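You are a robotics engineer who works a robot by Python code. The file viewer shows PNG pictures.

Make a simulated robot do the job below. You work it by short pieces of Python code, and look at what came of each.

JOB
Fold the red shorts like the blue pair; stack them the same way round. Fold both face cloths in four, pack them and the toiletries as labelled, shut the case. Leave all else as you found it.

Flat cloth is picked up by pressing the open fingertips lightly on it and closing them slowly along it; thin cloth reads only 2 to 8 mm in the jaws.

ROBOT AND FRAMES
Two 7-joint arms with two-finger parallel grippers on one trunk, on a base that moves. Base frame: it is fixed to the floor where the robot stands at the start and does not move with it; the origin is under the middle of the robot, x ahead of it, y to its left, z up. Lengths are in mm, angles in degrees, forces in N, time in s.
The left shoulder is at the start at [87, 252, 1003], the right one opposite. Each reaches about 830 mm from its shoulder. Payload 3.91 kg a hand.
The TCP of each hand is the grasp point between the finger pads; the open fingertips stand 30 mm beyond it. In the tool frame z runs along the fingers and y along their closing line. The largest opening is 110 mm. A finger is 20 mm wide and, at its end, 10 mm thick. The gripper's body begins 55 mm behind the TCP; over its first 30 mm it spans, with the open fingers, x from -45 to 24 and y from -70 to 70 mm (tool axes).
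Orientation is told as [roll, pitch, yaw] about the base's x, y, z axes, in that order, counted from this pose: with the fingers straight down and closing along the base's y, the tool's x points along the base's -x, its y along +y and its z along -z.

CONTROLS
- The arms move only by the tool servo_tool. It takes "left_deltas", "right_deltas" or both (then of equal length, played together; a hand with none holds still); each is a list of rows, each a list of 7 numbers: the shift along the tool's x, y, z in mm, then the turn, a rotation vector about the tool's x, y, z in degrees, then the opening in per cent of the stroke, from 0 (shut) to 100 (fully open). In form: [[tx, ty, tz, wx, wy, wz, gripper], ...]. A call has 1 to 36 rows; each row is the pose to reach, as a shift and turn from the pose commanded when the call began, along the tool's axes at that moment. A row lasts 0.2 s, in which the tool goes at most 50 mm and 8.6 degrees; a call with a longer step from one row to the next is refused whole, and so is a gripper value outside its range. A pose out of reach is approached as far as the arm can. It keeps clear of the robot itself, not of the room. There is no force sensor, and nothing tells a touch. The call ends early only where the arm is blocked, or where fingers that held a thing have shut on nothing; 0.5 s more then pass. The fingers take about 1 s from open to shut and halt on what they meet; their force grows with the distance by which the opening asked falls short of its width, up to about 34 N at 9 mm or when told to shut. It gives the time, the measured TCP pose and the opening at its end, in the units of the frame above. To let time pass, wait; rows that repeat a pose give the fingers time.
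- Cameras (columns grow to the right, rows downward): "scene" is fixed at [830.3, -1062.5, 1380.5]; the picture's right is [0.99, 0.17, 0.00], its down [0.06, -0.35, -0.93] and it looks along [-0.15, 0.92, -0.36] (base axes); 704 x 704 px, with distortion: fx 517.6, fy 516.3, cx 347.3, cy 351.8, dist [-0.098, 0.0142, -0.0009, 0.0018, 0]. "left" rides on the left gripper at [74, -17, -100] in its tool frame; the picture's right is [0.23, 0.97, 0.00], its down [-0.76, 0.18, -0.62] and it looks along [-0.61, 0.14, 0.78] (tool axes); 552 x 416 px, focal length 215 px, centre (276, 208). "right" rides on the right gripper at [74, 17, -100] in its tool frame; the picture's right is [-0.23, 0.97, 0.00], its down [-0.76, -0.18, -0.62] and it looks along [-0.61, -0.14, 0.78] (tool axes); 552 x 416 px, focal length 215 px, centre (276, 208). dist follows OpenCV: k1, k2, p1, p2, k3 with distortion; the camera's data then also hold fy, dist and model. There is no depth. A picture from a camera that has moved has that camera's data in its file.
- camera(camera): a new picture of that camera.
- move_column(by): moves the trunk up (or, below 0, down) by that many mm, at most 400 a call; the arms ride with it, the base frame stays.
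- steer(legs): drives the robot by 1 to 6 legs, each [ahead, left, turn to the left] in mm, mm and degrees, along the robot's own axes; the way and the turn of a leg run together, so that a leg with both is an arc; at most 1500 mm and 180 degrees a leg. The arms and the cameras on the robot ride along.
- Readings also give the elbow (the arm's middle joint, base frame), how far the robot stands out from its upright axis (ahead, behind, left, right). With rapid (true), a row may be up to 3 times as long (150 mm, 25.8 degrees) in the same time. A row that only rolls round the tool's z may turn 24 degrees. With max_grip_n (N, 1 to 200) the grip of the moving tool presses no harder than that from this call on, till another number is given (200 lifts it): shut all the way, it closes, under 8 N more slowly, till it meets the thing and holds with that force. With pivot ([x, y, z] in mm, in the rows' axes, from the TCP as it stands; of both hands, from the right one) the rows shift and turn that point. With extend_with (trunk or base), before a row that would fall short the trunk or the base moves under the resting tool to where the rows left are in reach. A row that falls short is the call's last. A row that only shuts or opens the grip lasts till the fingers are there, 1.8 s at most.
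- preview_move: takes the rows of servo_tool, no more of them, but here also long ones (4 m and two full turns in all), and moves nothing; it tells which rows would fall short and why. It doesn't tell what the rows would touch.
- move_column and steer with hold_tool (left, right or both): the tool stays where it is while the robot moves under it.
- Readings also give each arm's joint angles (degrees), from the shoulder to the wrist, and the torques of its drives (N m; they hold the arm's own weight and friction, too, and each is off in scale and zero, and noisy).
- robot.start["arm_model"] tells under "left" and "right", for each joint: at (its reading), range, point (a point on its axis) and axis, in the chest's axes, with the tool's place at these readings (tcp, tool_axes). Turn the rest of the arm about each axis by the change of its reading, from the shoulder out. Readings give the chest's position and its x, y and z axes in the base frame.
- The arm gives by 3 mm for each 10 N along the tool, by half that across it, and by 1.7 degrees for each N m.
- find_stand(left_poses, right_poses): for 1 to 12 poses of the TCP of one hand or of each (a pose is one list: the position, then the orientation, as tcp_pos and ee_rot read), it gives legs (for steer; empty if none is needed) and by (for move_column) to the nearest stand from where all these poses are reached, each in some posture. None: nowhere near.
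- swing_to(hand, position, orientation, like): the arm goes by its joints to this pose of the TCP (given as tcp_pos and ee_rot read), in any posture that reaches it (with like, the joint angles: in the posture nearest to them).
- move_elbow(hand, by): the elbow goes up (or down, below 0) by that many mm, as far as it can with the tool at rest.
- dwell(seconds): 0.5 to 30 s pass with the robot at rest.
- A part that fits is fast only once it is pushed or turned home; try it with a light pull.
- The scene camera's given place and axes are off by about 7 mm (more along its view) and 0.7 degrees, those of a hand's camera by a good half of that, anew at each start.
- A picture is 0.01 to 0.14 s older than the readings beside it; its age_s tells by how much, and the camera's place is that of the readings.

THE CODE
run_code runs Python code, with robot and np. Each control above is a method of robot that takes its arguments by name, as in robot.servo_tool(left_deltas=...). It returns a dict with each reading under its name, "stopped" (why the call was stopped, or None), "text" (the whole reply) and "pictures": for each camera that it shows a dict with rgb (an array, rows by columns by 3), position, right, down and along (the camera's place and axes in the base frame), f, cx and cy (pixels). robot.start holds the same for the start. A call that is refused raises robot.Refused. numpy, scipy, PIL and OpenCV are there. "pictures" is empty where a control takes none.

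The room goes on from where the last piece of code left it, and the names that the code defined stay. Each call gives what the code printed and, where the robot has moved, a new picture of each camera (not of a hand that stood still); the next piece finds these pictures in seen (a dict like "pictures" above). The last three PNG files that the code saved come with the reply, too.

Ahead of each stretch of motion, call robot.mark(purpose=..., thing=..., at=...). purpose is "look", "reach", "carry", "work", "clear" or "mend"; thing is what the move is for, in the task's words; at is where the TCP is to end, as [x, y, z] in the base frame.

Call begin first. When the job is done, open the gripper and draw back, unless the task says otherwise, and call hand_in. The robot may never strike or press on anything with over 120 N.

Request:
begin()

```text
The code runs in /workdir/runs/start0.
clock: 0.0
left_tcp_pos: [496.2, 52.0, 1153.1]
left_ee_rot: [0.0, 0.2, 0.1]
left_width: 110.0
left_joint angles: [165.4, 11.2, -90.1, 66.3, -55.5, 111.5, -118.1]
left_joint torques: [14.31, 4.78, 7.39, -3.88, -0.15, -0.04, -0.03]
left_elbow: [343.0, 286.9, 1215.0]
right_tcp_pos: [334.7, -396.7, 1247.6]
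right_ee_rot: [0.4, 0.1, 0.3]
right_width: 110.0
right_joint angles: [44.8, 145.1, 18.2, 82.4, -32.2, 115.6, -168.7]
right_joint torques: [4.74, 8.6, 3.82, -5.04, -0.02, 0.06, -0.02]
right_elbow: [71.0, -435.1, 1281.9]
trunk travel left (down, up): [-262.0, 253.0]
robot x, y, heading: [-2.3, 2.6, 0.1]
stands out: [550.0, 320.0, 360.0, 500.0]
chest position: [71.1, 0.2, 1014.1]
chest axes: [[0.8132, 0.0, -0.582], [0.0, 1.0, 0.0], [0.582, 0.0, 0.8132]]
at 0 s; pictures: scene, right, left
```

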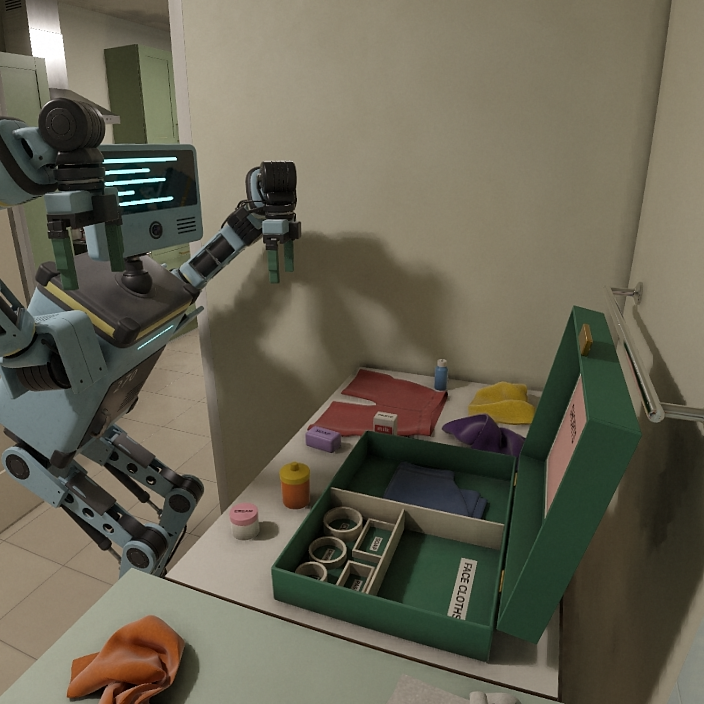

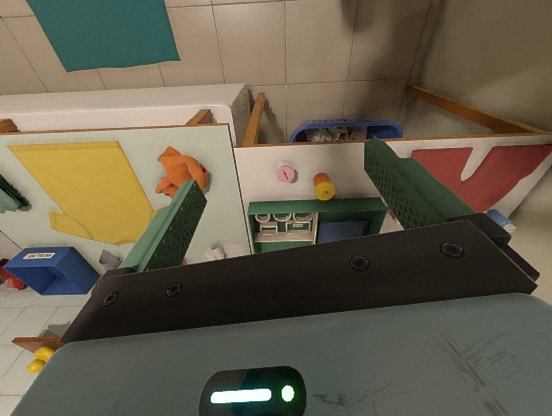

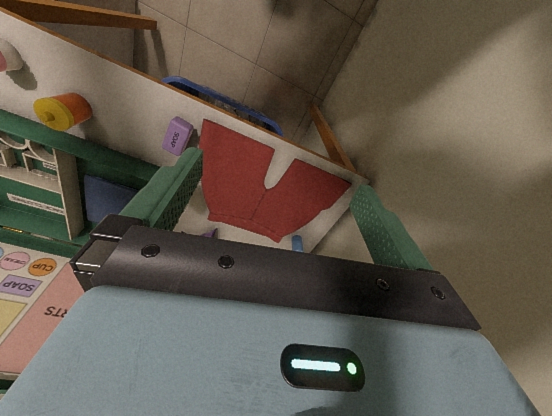

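```python
from PIL import Image
import cv2, json
print(robot.start.keys())
for k,v in robot.start['pictures'].items():
    print(k,{a:(b if a!='rgb' else b.shape) for a,b in v.items()})
print(robot.start['arm_model'])
print(robot.start['text'])
def crop(img,box,s,name):
    im=Image.fromarray(img).crop(box); im=im.resize((int(im.width*s),int(im.height*s)),Image.LANCZOS); im.save(name)
P=robot.start['pictures']
crop(P['scene']['rgb'],(200,330,660,680),3,'a.png')
crop(P['left']['rgb'],(0,0,400,380),3,'b.png')
crop(P['right']['rgb'],(150,100,552,300),3.5,'c.png')
```

```text
dict_keys(['stopped', 'text', 'clock', 'left_tcp_pos', 'left_ee_rot', 'left_width', 'left_joint angles', 'left_joint torques', 'left_elbow', 'right_tcp_pos', 'right_ee_rot', 'right_width', 'right_joint angles', 'right_joint torques', 'right_elbow', 'trunk travel left (down, up)', 'robot x, y, heading', 'stands out', 'chest position', 'chest axes', 'pictures', 'arm_model'])
scene {'position': array([  830.3, -1062.5,  1380.5]), 'right': array([0.9863, 0.165 , 0.    ]), 'down': array([ 0.0593, -0.3546, -0.9331]), 'along': array([-0.154 ,  0.9203, -0.3595]), 'f': 517.6, 'cx': 347.3, 'cy': 351.8, 'fy': 516.3, 'dist': array([-0.098 ,  0.0142, -0.0009,  0.0018,  0.    ]), 'model': 'radial', 'age_s': 0.118, 'rgb': (704, 704, 3)}
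right {'position': array([ 260.8, -379.8, 1347.5]), 'right': array([0.2223, 0.9749, 0.0052]), 'down': array([ 0.7651, -0.1777,  0.6191]), 'along': array([ 0.6044, -0.1337, -0.7854]), 'f': 214.8, 'cx': 276.0, 'cy': 208.0, 'age_s': 0.122, 'rgb': (416, 552, 3)}
left {'position': array([ 422.7,   35.3, 1254.4]), 'right': array([-0.228 ,  0.9736,  0.0011]), 'down': array([0.7646, 0.1784, 0.6193]), 'along': array([ 0.6028,  0.142 , -0.7851]), 'f': 214.8, 'cx': 276.0, 'cy': 208.0, 'age_s': 0.106, 'rgb': (416, 552, 3)}
{'left': {'at': [165.39, 11.16, -90.1, 66.31, -55.49, 111.48, -118.1], 'range': [[-66.0, 170.0], [-23.0, 147.0], [-147.0, 147.0], [2.0, 144.0], [-164.0, 164.0], [-115.0, 115.0], [-172.0, 172.0]], 'point': [[20.0, 182.0, 0.0], [20.0, 252.0, 0.0], [44.7, 271.3, 94.8], [103.9, 287.0, 321.6], [124.4, 223.4, 399.7], [154.8, 52.0, 515.1], [186.7, 52.0, 470.3]], 'axis': [[0.0, -1.0, 0.0], [-0.9677, 0.0, 0.2522], [-0.2475, -0.1935, -0.9494], [0.9676, 0.0017, -0.2526], [-0.1457, 0.8207, -0.5525], [0.7182, 0.4719, 0.5115], [-0.5798, -0.0006, 0.8147]], 'slides': [False, False, False, False, False, False, False], 'tcp': [265.0, 52.1, 360.3], 'tool_axes': [[-0.8147, -0.0009, -0.5798], [-0.0011, 1.0, -0.0001], [0.5798, 0.0006, -0.8147]]}, 'right': {'at': [44.77, 145.13, 18.22, 82.37, -32.21, 115.64, -168.69], 'range': [[-66.0, 170.0], [-23.0, 147.0], [-147.0, 147.0], [2.0, 144.0], [-164.0, 164.0], [-115.0, 115.0], [-172.0, 172.0]], 'point': [[20.0, -182.0, 0.0], [20.0, -252.0, 0.0], [-37.7, -309.1, 58.2], [-155.8, -434.6, 217.7], [-129.3, -435.1, 317.0], [-31.7, -397.8, 498.0], [0.2, -397.5, 453.2]], 'axis': [[0.0, -1.0, 0.0], [-0.71, 0.0, -0.7042], [-0.5777, -0.5718, 0.5825], [-0.6045, 0.7793, 0.1654], [0.4669, 0.1783, 0.8661], [-0.1673, 0.9796, -0.1114], [0.5808, 0.0066, -0.814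]], 'slides': [False, False, False, False, False, False, False], 'tcp': [78.6, -396.6, 343.3], 'tool_axes': [[-0.814, -0.005, -0.5808], [-0.0079, 1.0, 0.0025], [0.5808, 0.0066, -0.814]]}}
clock: 0.0
left_tcp_pos: [496.2, 52.0, 1153.1]
left_ee_rot: [0.0, 0.2, 0.1]
left_width: 110.0
left_joint angles: [165.4, 11.2, -90.1, 66.3, -55.5, 111.5, -118.1]
left_joint torques: [14.31, 4.78, 7.39, -3.88, -0.15, -0.04, -0.03]
left_elbow: [343.0, 286.9, 1215.0]
right_tcp_pos: [334.7, -396.7, 1247.6]
right_ee_rot: [0.4, 0.1, 0.3]
right_width: 110.0
right_joint angles: [44.8, 145.1, 18.2, 82.4, -32.2, 115.6, -168.7]
right_joint torques: [4.74, 8.6, 3.82, -5.04, -0.02, 0.06, -0.02]
right_elbow: [71.0, -435.1, 1281.9]
trunk travel left (down, up): [-262.0, 253.0]
robot x, y, heading: [-2.3, 2.6, 0.1]
stands out: [550.0, 320.0, 360.0, 500.0]
chest position: [71.1, 0.2, 1014.1]
chest axes: [[0.8132, 0.0, -0.582], [0.0, 1.0, 0.0], [0.582, 0.0, 0.8132]]
at 0 s; pictures: a.png, b.png, c.png
```

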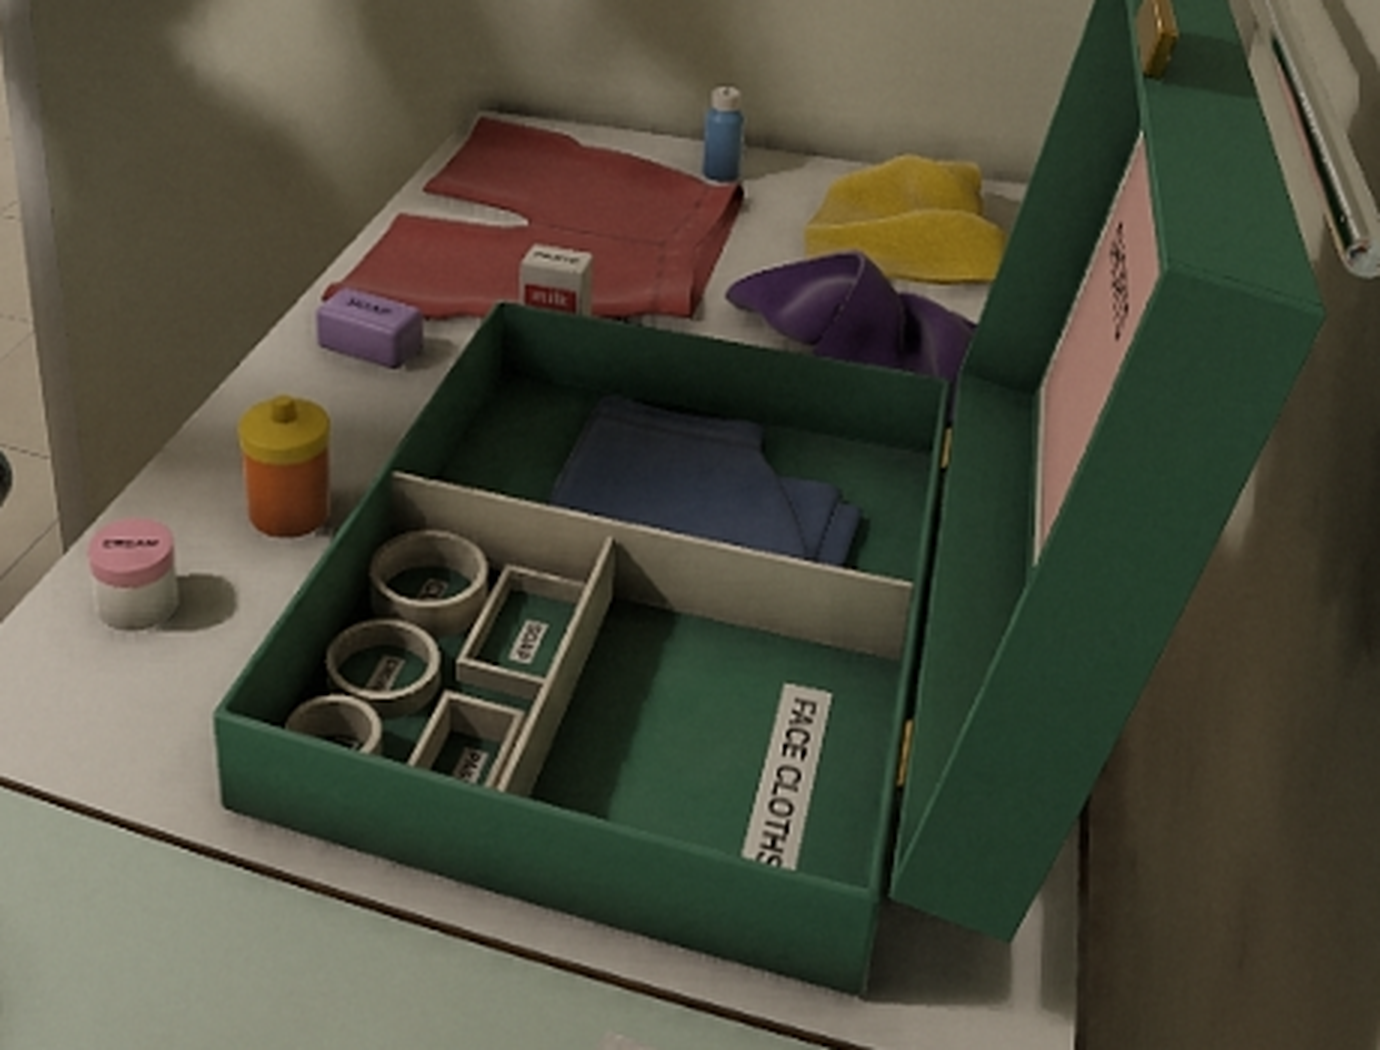

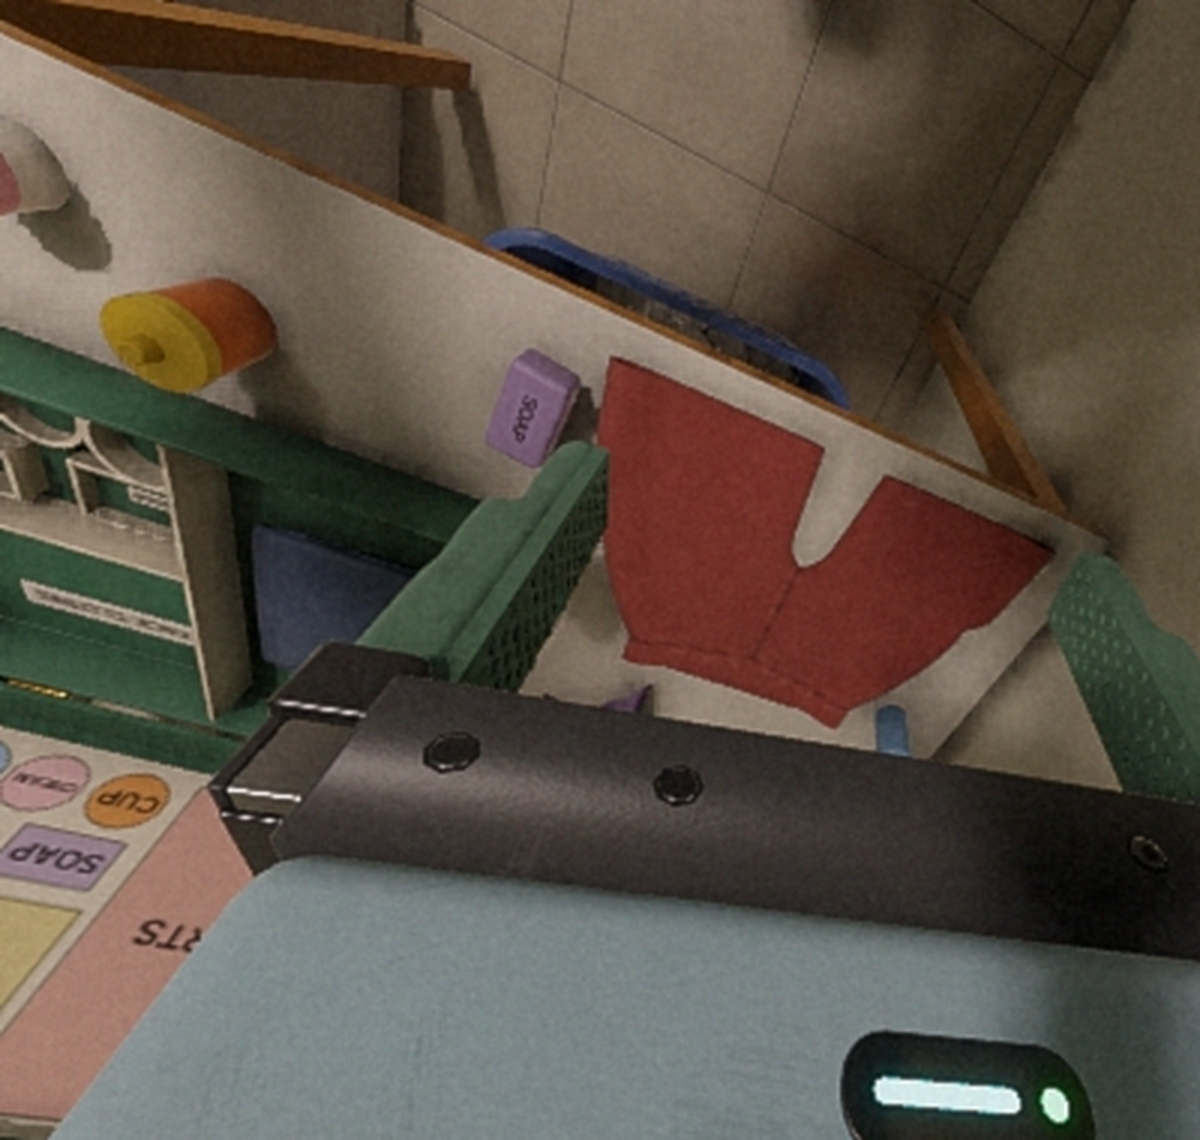

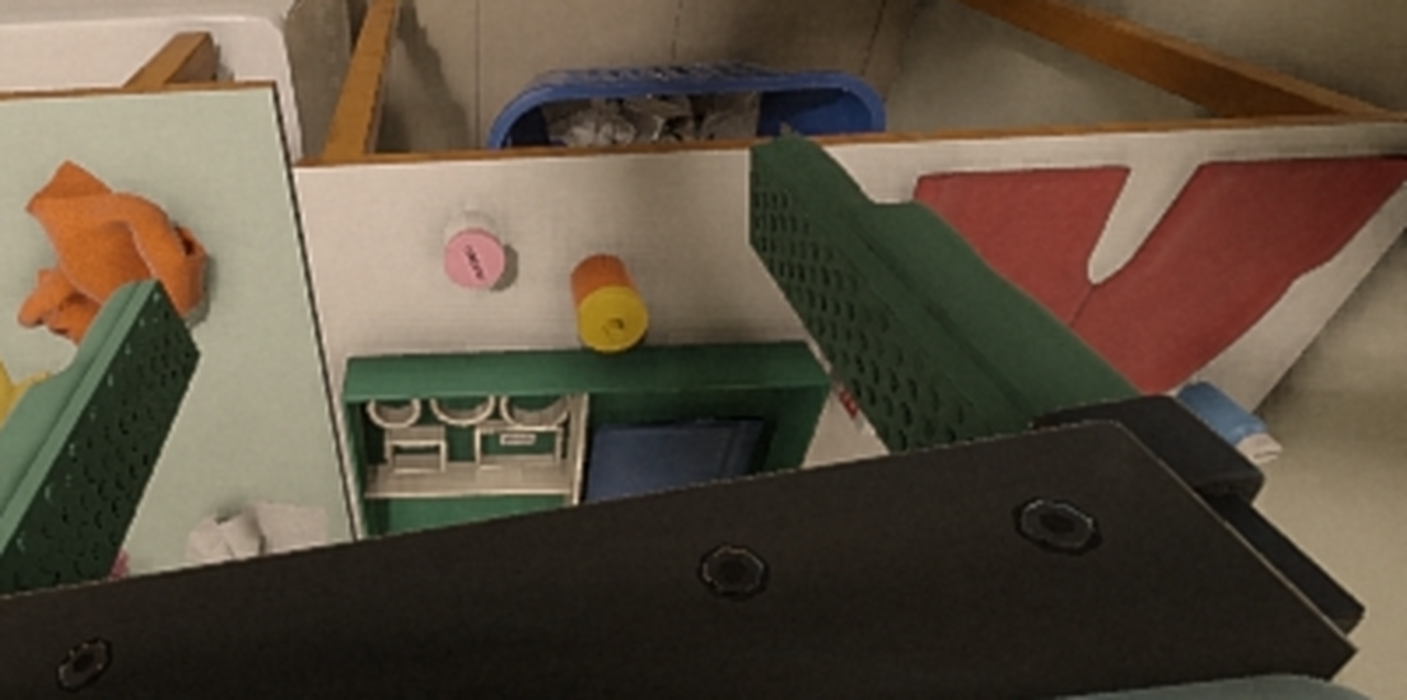

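```python
from scipy.spatial.transform import Rotation as Rot
def Kof(c): return np.array([[c['f'],0,c['cx']],[0,c.get('fy',c['f']),c['cy']],[0,0,1.]])
def Rof(c):
    R=np.array([c['right'],c['down'],c['along']],float); U,_,Vt=np.linalg.svd(R); return U@Vt
def ray(c,u,v):
    d=c.get('dist',None)
    if d is not None:
        x,y=cv2.undistortPointsIter(np.array([[[u,v]]],float),Kof(c),np.array(d,float),None,None,(3,50,1e-9))[0,0]
    else: x,y=(u-c['cx'])/c['f'],(v-c['cy'])/c['f']
    r=Rof(c).T@np.array([x,y,1.]); return np.array(c['position'],float),r/np.linalg.norm(r)
def onz(c,u,v,z):
    o,r=ray(c,u,v); return o+r*(z-o[2])/r[2]
def proj(c,p):
    p=np.atleast_2d(np.array(p,float)); q=(p-np.array(c['position']))@Rof(c).T
    x,y=q[:,0]/q[:,2],q[:,1]/q[:,2]
    d=c.get('dist',None)
    if d is not None:
        r2=x*x+y*y;k=1+d[0]*r2+d[1]*r2*r2+d[4]*r2**3
        x,y=x*k+2*d[2]*x*y+d[3]*(r2+2*x*x),y*k+d[2]*(r2+2*y*y)+2*d[3]*x*y
    return np.c_[c['f']*x+c['cx'],c.get('fy',c['f'])*y+c['cy']]
def tri(*obs):
    A=np.zeros((3,3));b=np.zeros(3);rs=[]
    for c,u,v in obs:
        o,r=ray(c,u,v);M=np.eye(3)-np.outer(r,r);A+=M;b+=M@o;rs.append((o,M))
    p=np.linalg.solve(A,b); return p.round(1),[round(float(np.linalg.norm(M@(p-o))),1) for o,M in rs]
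S0,L0,R0=P['scene'],P['left'],P['right']
sa=lambda x,y:(S0,200+x/3-.5,330+y/3-.5)
lb=lambda x,y:(L0,x/3-.5,y/3-.5)
rc=lambda x,y:(R0,150+x/3.5-.5,100+y/3.5-.5)
print('cup knob',tri(sa(284,402),lb(130,350),rc(617,326)))
print('cream top',tri(sa(131,543),rc(474,260)))
print('soap top',tri(sa(369,305),lb(525,415)))
print('crotch',tri(sa(528,222),lb(800,568),rc(1098,285)))
print('leg1 outer',tri(sa(322,297),lb(612,357),rc(918,177)))
print('leg1 inner',tri(sa(398,214),lb(824,449),rc(1130,167)))
print('leg2 inner',tri(sa(424,190),lb(886,476),rc(1200,165)))
print('leg2 outer',tri(sa(480,118),lb(1056,550)))
print('waist L',tri(sa(742,185),lb(836,727)))
print('waist R',tri(sa(695,317),lb(624,660)))
print('case front right top',tri(sa(217,712),rc(345,400)))
print('case front left top',tri(sa(500,305),rc(830,383)))
print('table corner',tri((S0,165,577),rc(295,167)))
print('table corner far',tri(sa(480,110),lb(1105,548)))
```

```text
cup knob (array([ 609.7, -320.1,  873.9]), [2.1, 2.9, 4.2])
cream top (array([ 547.3, -416. ,  836.4]), [2.2, 2.2])
soap top (array([ 620.3, -126. ,  830.8]), [0.1, 0.1])
crotch (array([709.3,  82.4, 803.7]), [3.2, 6.0, 6.8])
leg1 outer (array([573.7, -76. , 804.7]), [0.4, 4.5, 4.3])
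leg1 inner (array([602.4,  77.2, 803.6]), [2.4, 6.7, 5.9])
leg2 inner (array([613.9, 128.6, 802.2]), [2.0, 6.5, 6.9])
leg2 outer (array([643.9, 273.2, 811.1]), [2.6, 2.6])
waist L (array([883.7, 150.4, 815.1]), [0.3, 0.3])
waist R (array([849.2, -59.8, 805.3]), [0.9, 0.9])
case front right top (array([ 639.8, -548.4,  858.3]), [0.0, 0.0])
case front left top (array([ 716.8, -147.9,  853.5]), [1.2, 1.2])
table corner (array([ 461.5, -537.1,  792.3]), [2.5, 2.5])
table corner far (array([637.9, 316.5, 801.2]), [2.8, 2.8])
at 0 s; pictures: none, as the robot has not moved
```

```python
from PIL import ImageDraw
def ortho(c,z,xr,yr,s=1.0,name=None,grid=50,F=None):
    # picture: up = +x, left = +y   (F: optional frame (origin, angle))
    xs=np.arange(xr[1],xr[0],-1/s); ys=np.arange(yr[1],yr[0],-1/s)
    X,Y=np.meshgrid(xs,ys,indexing='ij')
    if F is not None:
        a=np.radians(F[1]); X,Y=F[0][0]+np.cos(a)*X-np.sin(a)*Y,F[0][1]+np.sin(a)*X+np.cos(a)*Y
    p=np.c_[X.ravel(),Y.ravel(),np.full(X.size,z)]
    uv=proj(c,p); dep=(p-np.array(c['position']))@Rof(c)[2]; uv[dep<=1]=-1e3
    im=cv2.remap(c['rgb'],uv[:,0].reshape(X.shape).astype('f4'),uv[:,1].reshape(X.shape).astype('f4'),cv2.INTER_CUBIC)
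    im=Image.fromarray(im).convert('RGB'); d=ImageDraw.Draw(im,'RGBA')
    if grid:
        for x in range(int(np.ceil(xr[0]/grid)*grid),int(xr[1])+1,grid):
            r=(xr[1]-x)*s; d.line([(0,r),(im.width,r)],fill=(0,255,255,60)); d.text((2,r),str(x),fill=(0,255,255,255))
        for y in range(int(np.ceil(yr[0]/grid)*grid),int(yr[1])+1,grid):
            r=(yr[1]-y)*s; d.line([(r,0),(r,im.height)],fill=(0,255,255,60)); d.text((r+1,2),str(y),fill=(0,255,255,255))
    if name: im.save(name)
    return im
ortho(S0,800,(350,1300),(-800,400),1.1,'a.png')
ortho(L0,800,(350,1300),(-800,400),1.1,'b.png')
ortho(R0,800,(100,1300),(-1800,400),0.65,'c.png',grid=100)
```

```text
at 0 s; pictures: a.png, b.png, c.png
```

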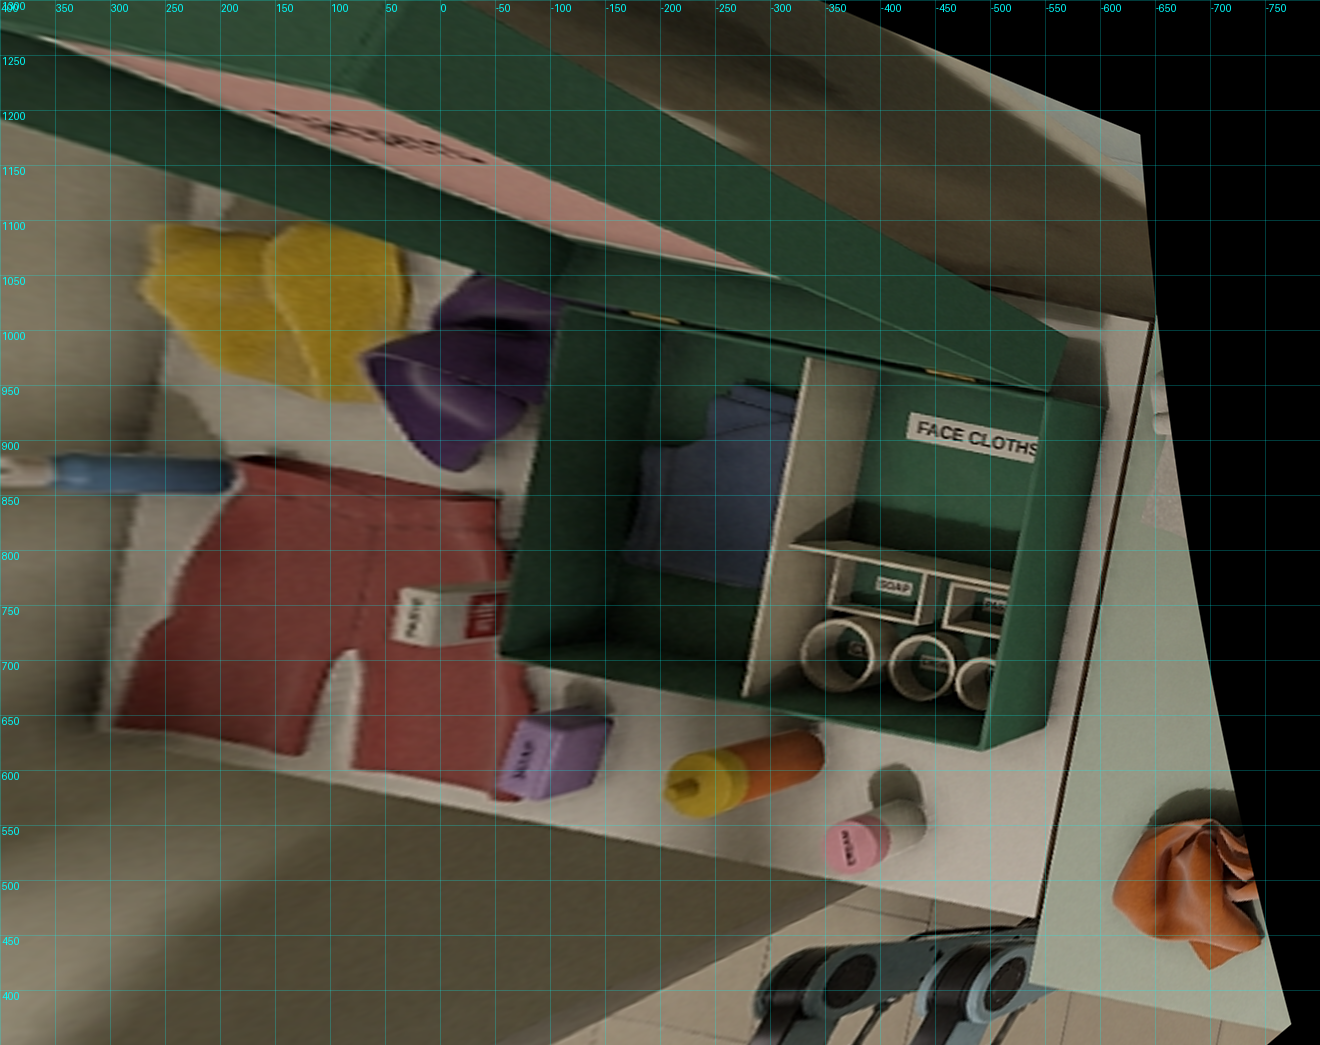

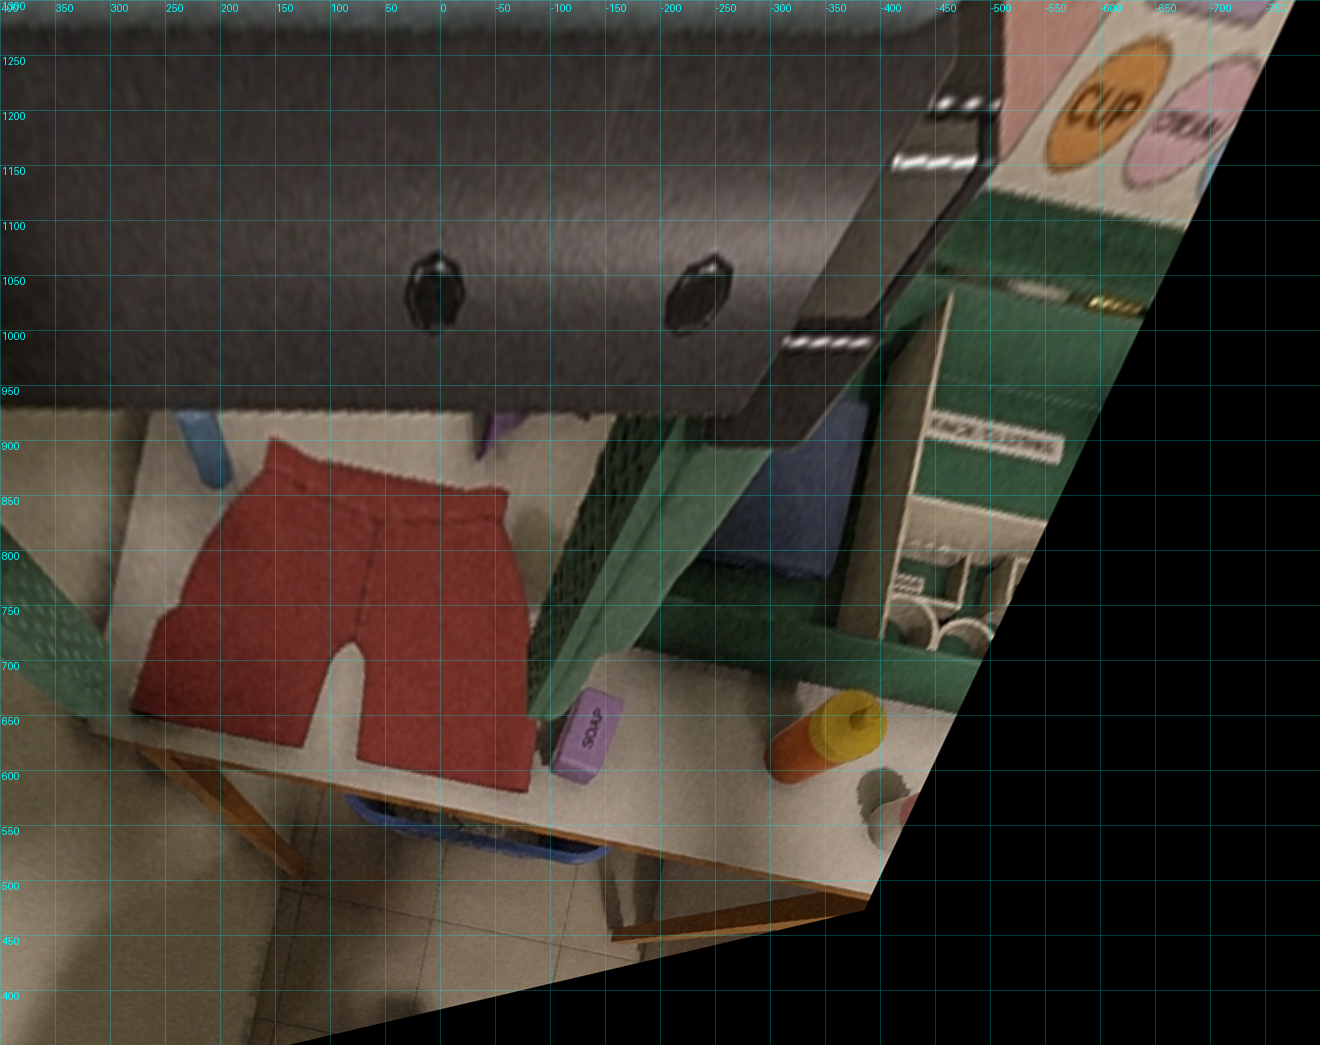

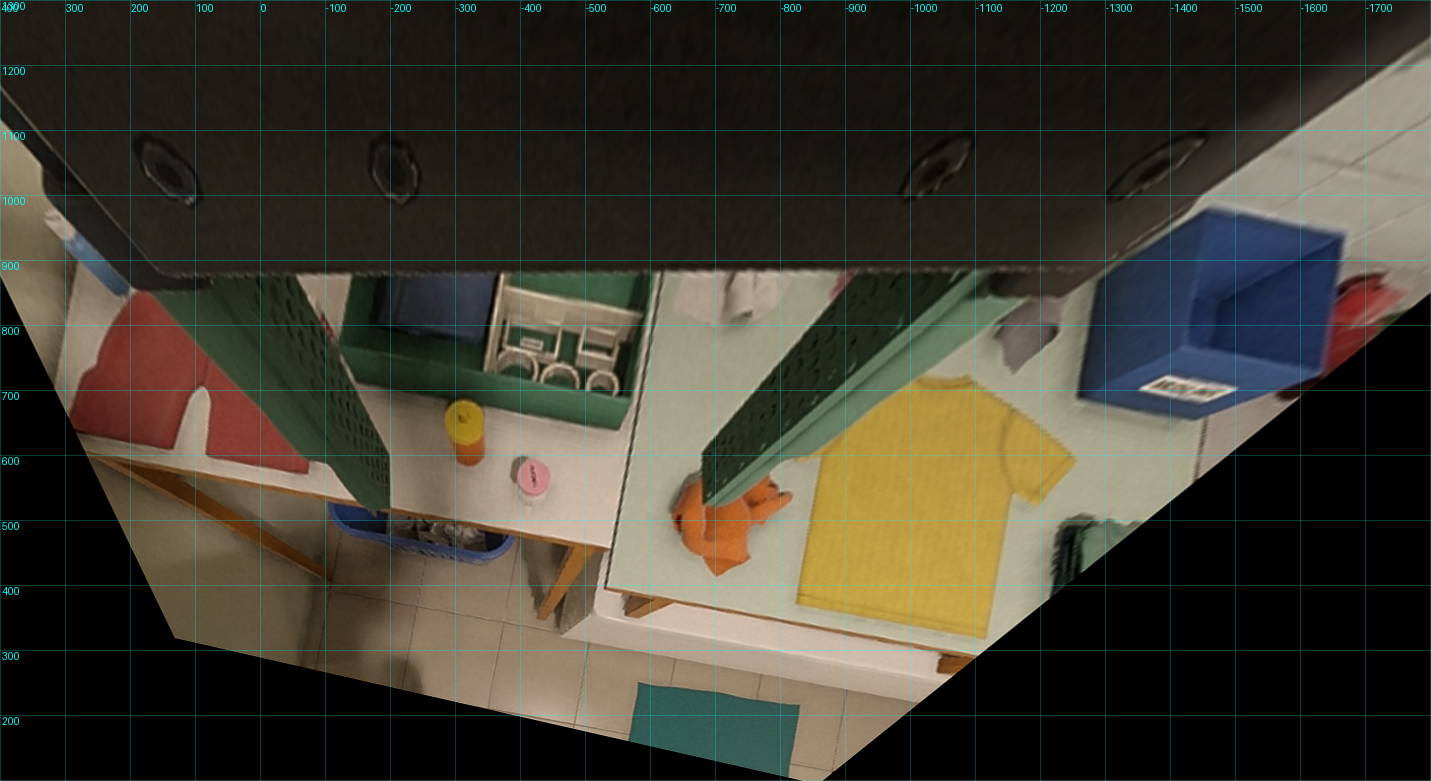

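```python
TA=-11.0
def T2B(p):
    a=np.radians(TA);p=np.array(p,float);q=p.copy()
    q[...,0]=np.cos(a)*p[...,0]-np.sin(a)*p[...,1];q[...,1]=np.sin(a)*p[...,0]+np.cos(a)*p[...,1];return q
def B2T(p):
    a=np.radians(-TA);p=np.array(p,float);q=p.copy()
    q[...,0]=np.cos(a)*p[...,0]-np.sin(a)*p[...,1];q[...,1]=np.sin(a)*p[...,0]+np.cos(a)*p[...,1];return q
np.set_printoptions(suppress=True,precision=1,linewidth=160)
crop(S0['rgb'],(0,330,300,704),3,'a.png')
crop(S0['rgb'],(420,230,704,520),4,'b.png')
print('wall floor L',B2T(onz(L0,323,98,0)),B2T(onz(L0,378,0,0)))
print('wall floor R',B2T(onz(R0,420,80,0)),B2T(onz(R0,445,0,0)))
print('wall end',B2T(onz(S0,219,496,0)))
print('basket', [B2T(tri(a,b)[0]) for a,b in [(lb(487,240),rc(490,145)),(lb(848,400),rc(885,128))]])
print('tub',B2T(onz(R0,246,83,550)))
print('table2 corner',B2T(tri((S0,133,569),rc(273,85))[0]))
print('table back',B2T(onz(S0,559,690,800)))
print('lid',[B2T(onz(S0,*p,857)) for p in [(489,626),(515,457)]])
c=np.array(robot.start['chest position']);print(c)
ortho(S0,800,(500,1200),(-480,480),1.4,'c.png',F=((0,0),TA))
```

```text
wall floor L [531.2 445.    0. ] [114.9 456.7   0. ]
wall floor R [530.7 462.8   0. ] [215.4 455.8   0. ]
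wall end [-147.7  641.8    0. ]
basket [array([ 733.6, -257.8,  247. ]), array([695.3, 266.5, 344.9])]
tub [ 438.1 -419.7  550. ]
table2 corner [ 495.8 -444.7  790. ]
table back [1113.8 -429.8  800. ]
lid [array([1022.4, -412.6,  857. ]), array([1024.1,  -13.3,  857. ])]
[  71.1    0.2 1014.1]
at 0 s; pictures: a.png, b.png, c.png
```

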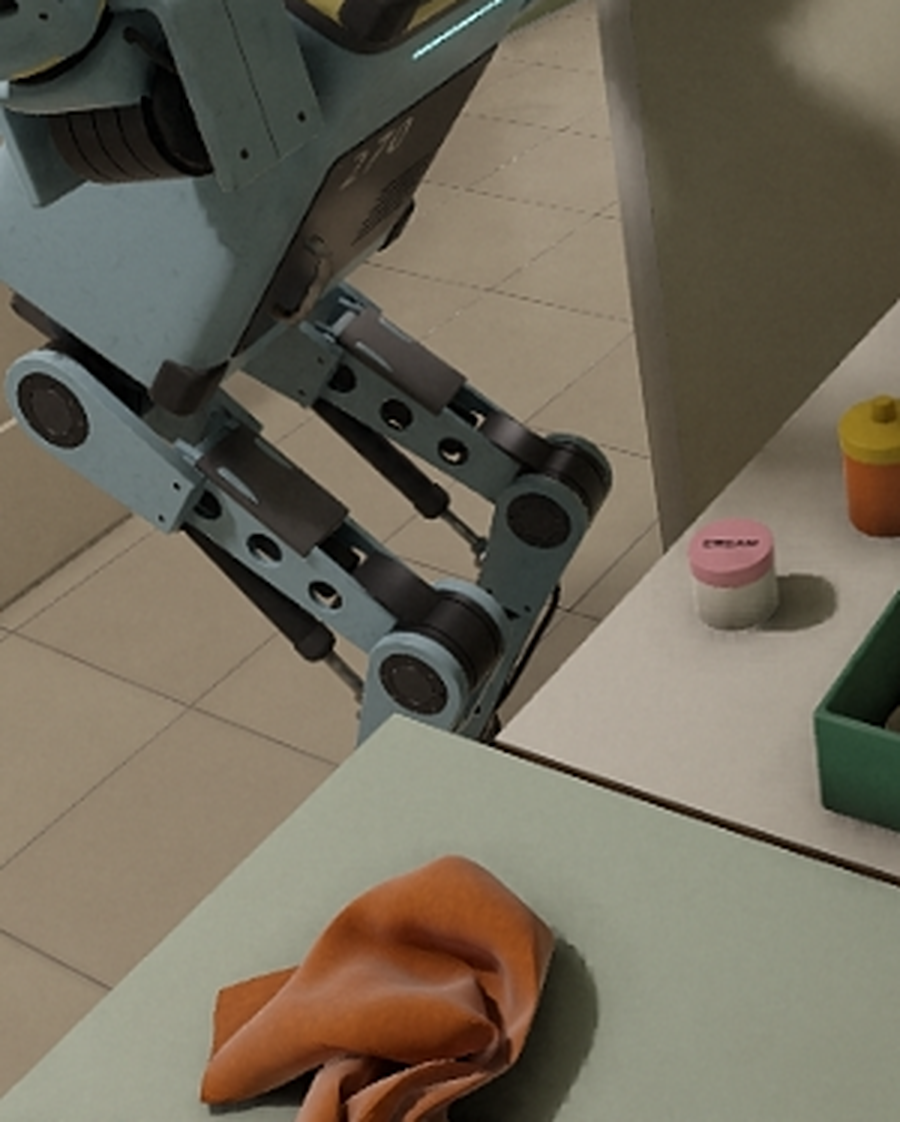

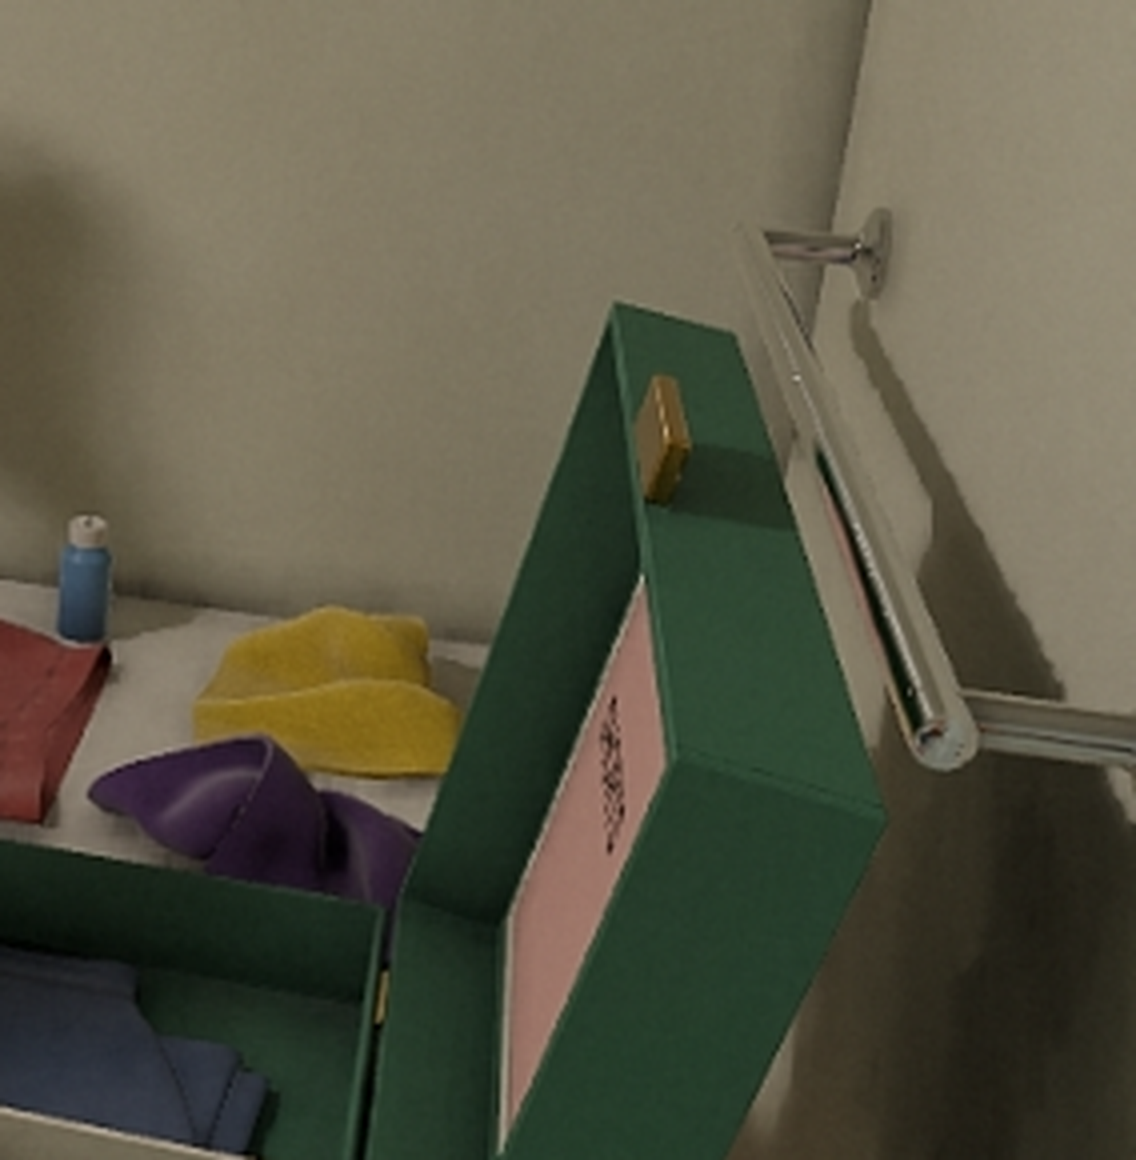

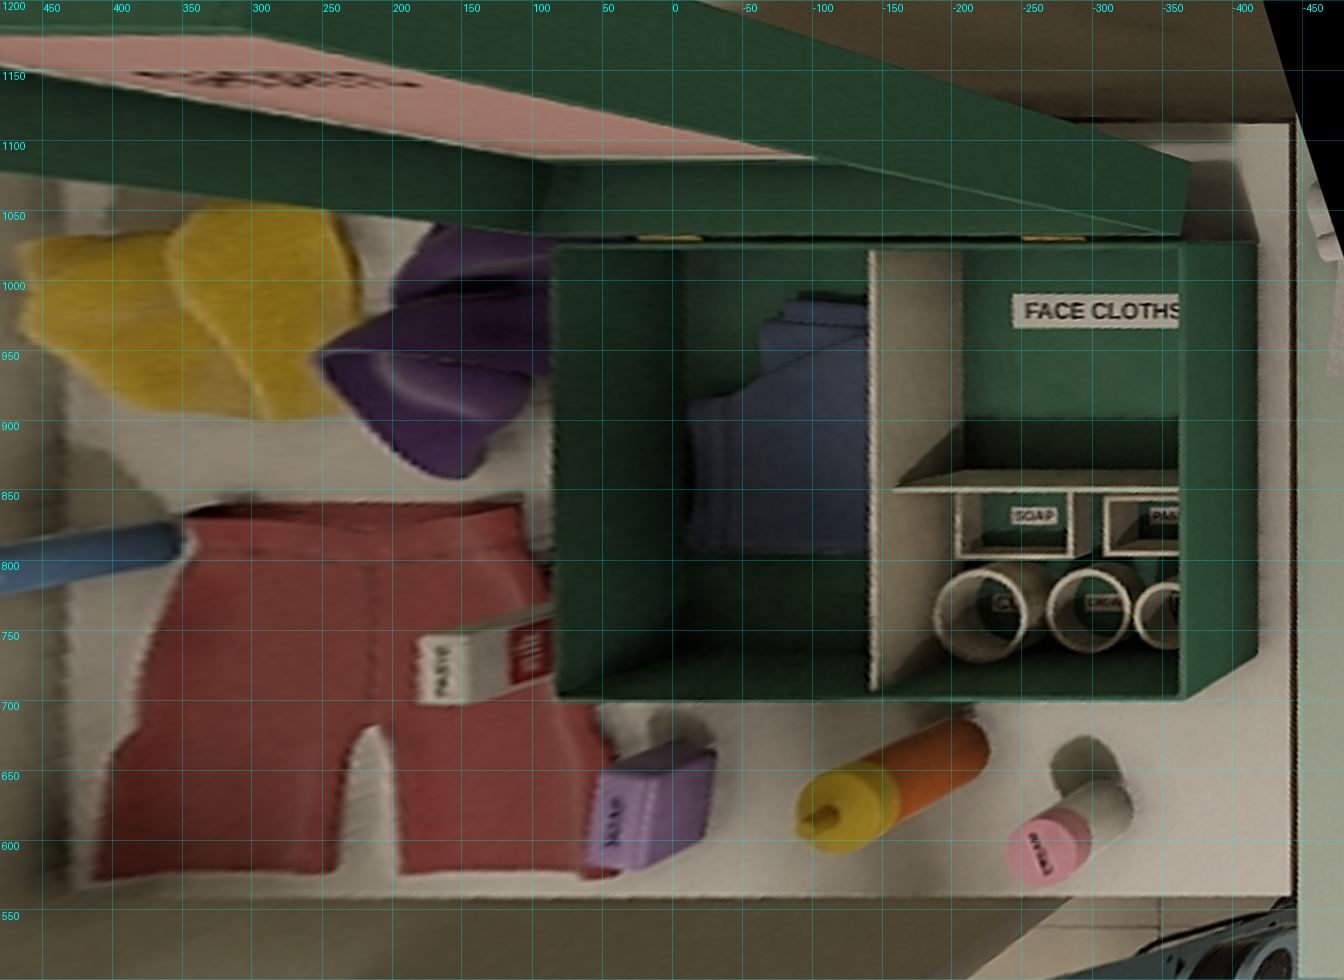

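```python
AM=robot.start['arm_model']
RREF=np.diag([-1.,1,-1])
def Rrpy(r): return Rot.from_euler('xyz',r,degrees=True).as_matrix()@RREF
def rpy(R): return Rot.from_matrix(R@RREF).as_euler('xyz',degrees=True)
def rod(a,t):
    a=np.array(a,float);a/=np.linalg.norm(a);K=np.array([[0,-a[2],a[1]],[a[2],0,-a[0]],[-a[1],a[0],0]]);return np.eye(3)+np.sin(t)*K+(1-np.cos(t))*K@K
def fk(h,q):
    m=AM[h];R=np.eye(3);t=np.zeros(3);pts=[];ax=[]
    for i in range(7):
        p=np.array(m['point'][i]);a=np.array(m['axis'][i]);pts.append(R@p+t);ax.append(R@a)
        Ri=rod(a,np.radians(q[i]-m['at'][i]));t=R@(p-Ri@p)+t;R=R@Ri
    return R@np.array(m['tcp'])+t,R@np.array(m['tool_axes']).T,np.array(pts),np.array(ax)
C0=np.array(robot.start['chest position']);CR0=np.array(robot.start['chest axes']).T
for h in('left','right'):
    p,R,pts,ax=fk(h,robot.start[h+'_joint angles']);print(CR0@p+C0,rpy(CR0@R),(pts@CR0.T+C0))
def ony(c,u,v,y):
    o,r=ray(c,u,v);return o+r*(y-o[1])/r[1]
def onTy(c,u,v,y):
    o,r=ray(c,u,v);o=B2T(o);r=B2T(r);return o+r*(y-o[1])/r[1]
def onTx(c,u,v,x):
    o,r=ray(c,u,v);o=B2T(o);r=B2T(r);return o+r*(x-o[0])/r[0]
print('knee',ony(S0,203,487,110),ony(S0,167,545,-110),'hip',ony(S0,17,465,-170),'head',ony(S0,200,200,100),'chest',ony(S0,165,345,0))
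print('wall end',onTy(S0,200,330,450),onTy(S0,185,100,450),'corner',onTy(S0,630,280,450))
print('lid corners',onTy(S0,587,420,-415),onTy(S0,641,433,-415),onTy(S0,574,306,-12),onTy(S0,604,314,-12),onTy(S0,498,628,-415),onTy(S0,537,643,-415))
print('tab',onTy(S0,585,325,-190),onTy(S0,585,355,-240))
for L,Rr in [([T2B([600,400,830]).tolist()+[0,0,-11],T2B([1000,330,830]).tolist()+[0,0,-11]],[T2B([600,60,830]).tolist()+[0,0,-11],T2B([850,200,830]).tolist()+[0,0,-11]])]:
    print(robot.find_stand(left_poses=L,right_poses=Rr))
```

```text
[ 496.4   52.7 1153.1] [0.  0.1 0.1] [[  87.4  182.2 1002.5]
 [  87.4  252.2 1002.5]
 [ 162.6  271.6 1065.2]
 [ 342.7  287.4 1215.2]
 [ 404.9  223.9 1266.8]
 [ 496.9   52.6 1343.1]
 [ 496.7   52.6 1288.1]]
[ 334.8 -396.5 1247.4] [0.4 0.  0.3] [[  87.4 -181.8 1002.5]
 [  87.4 -251.8 1002.5]
 [  74.3 -308.9 1083.3]
 [  71.  -434.6 1281.7]
 [ 150.3 -435.1 1347. ]
 [ 335.  -397.8 1437.4]
 [ 334.9 -397.5 1382.4]]
knee [201.4 110.  465.6] [ 192.5 -110.   435.2] hip [-154.5 -170.   675.2] head [ 286.7  100.  1284.8] chest [208.1   0.  954.6]
wall end [ -0.9 450.  838.7] [  20.7  450.  1540. ] corner [1234.3  450.  1110.7]
lid corners [1080.7 -415.  1151.1] [1128.9 -415.  1146. ] [1083.   -12.  1153.9] [1130.2  -12.  1145.6] [1033.  -415.   860.2] [1079.4 -415.   851.8]
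tab [1086.7 -190.  1176.3] [1087.6 -240.  1153. ]
{'stopped': None, 'text': 'legs: None\nby: None', 'legs': None, 'by': None, 'pictures': {}}
at 0 s; pictures: scene
```

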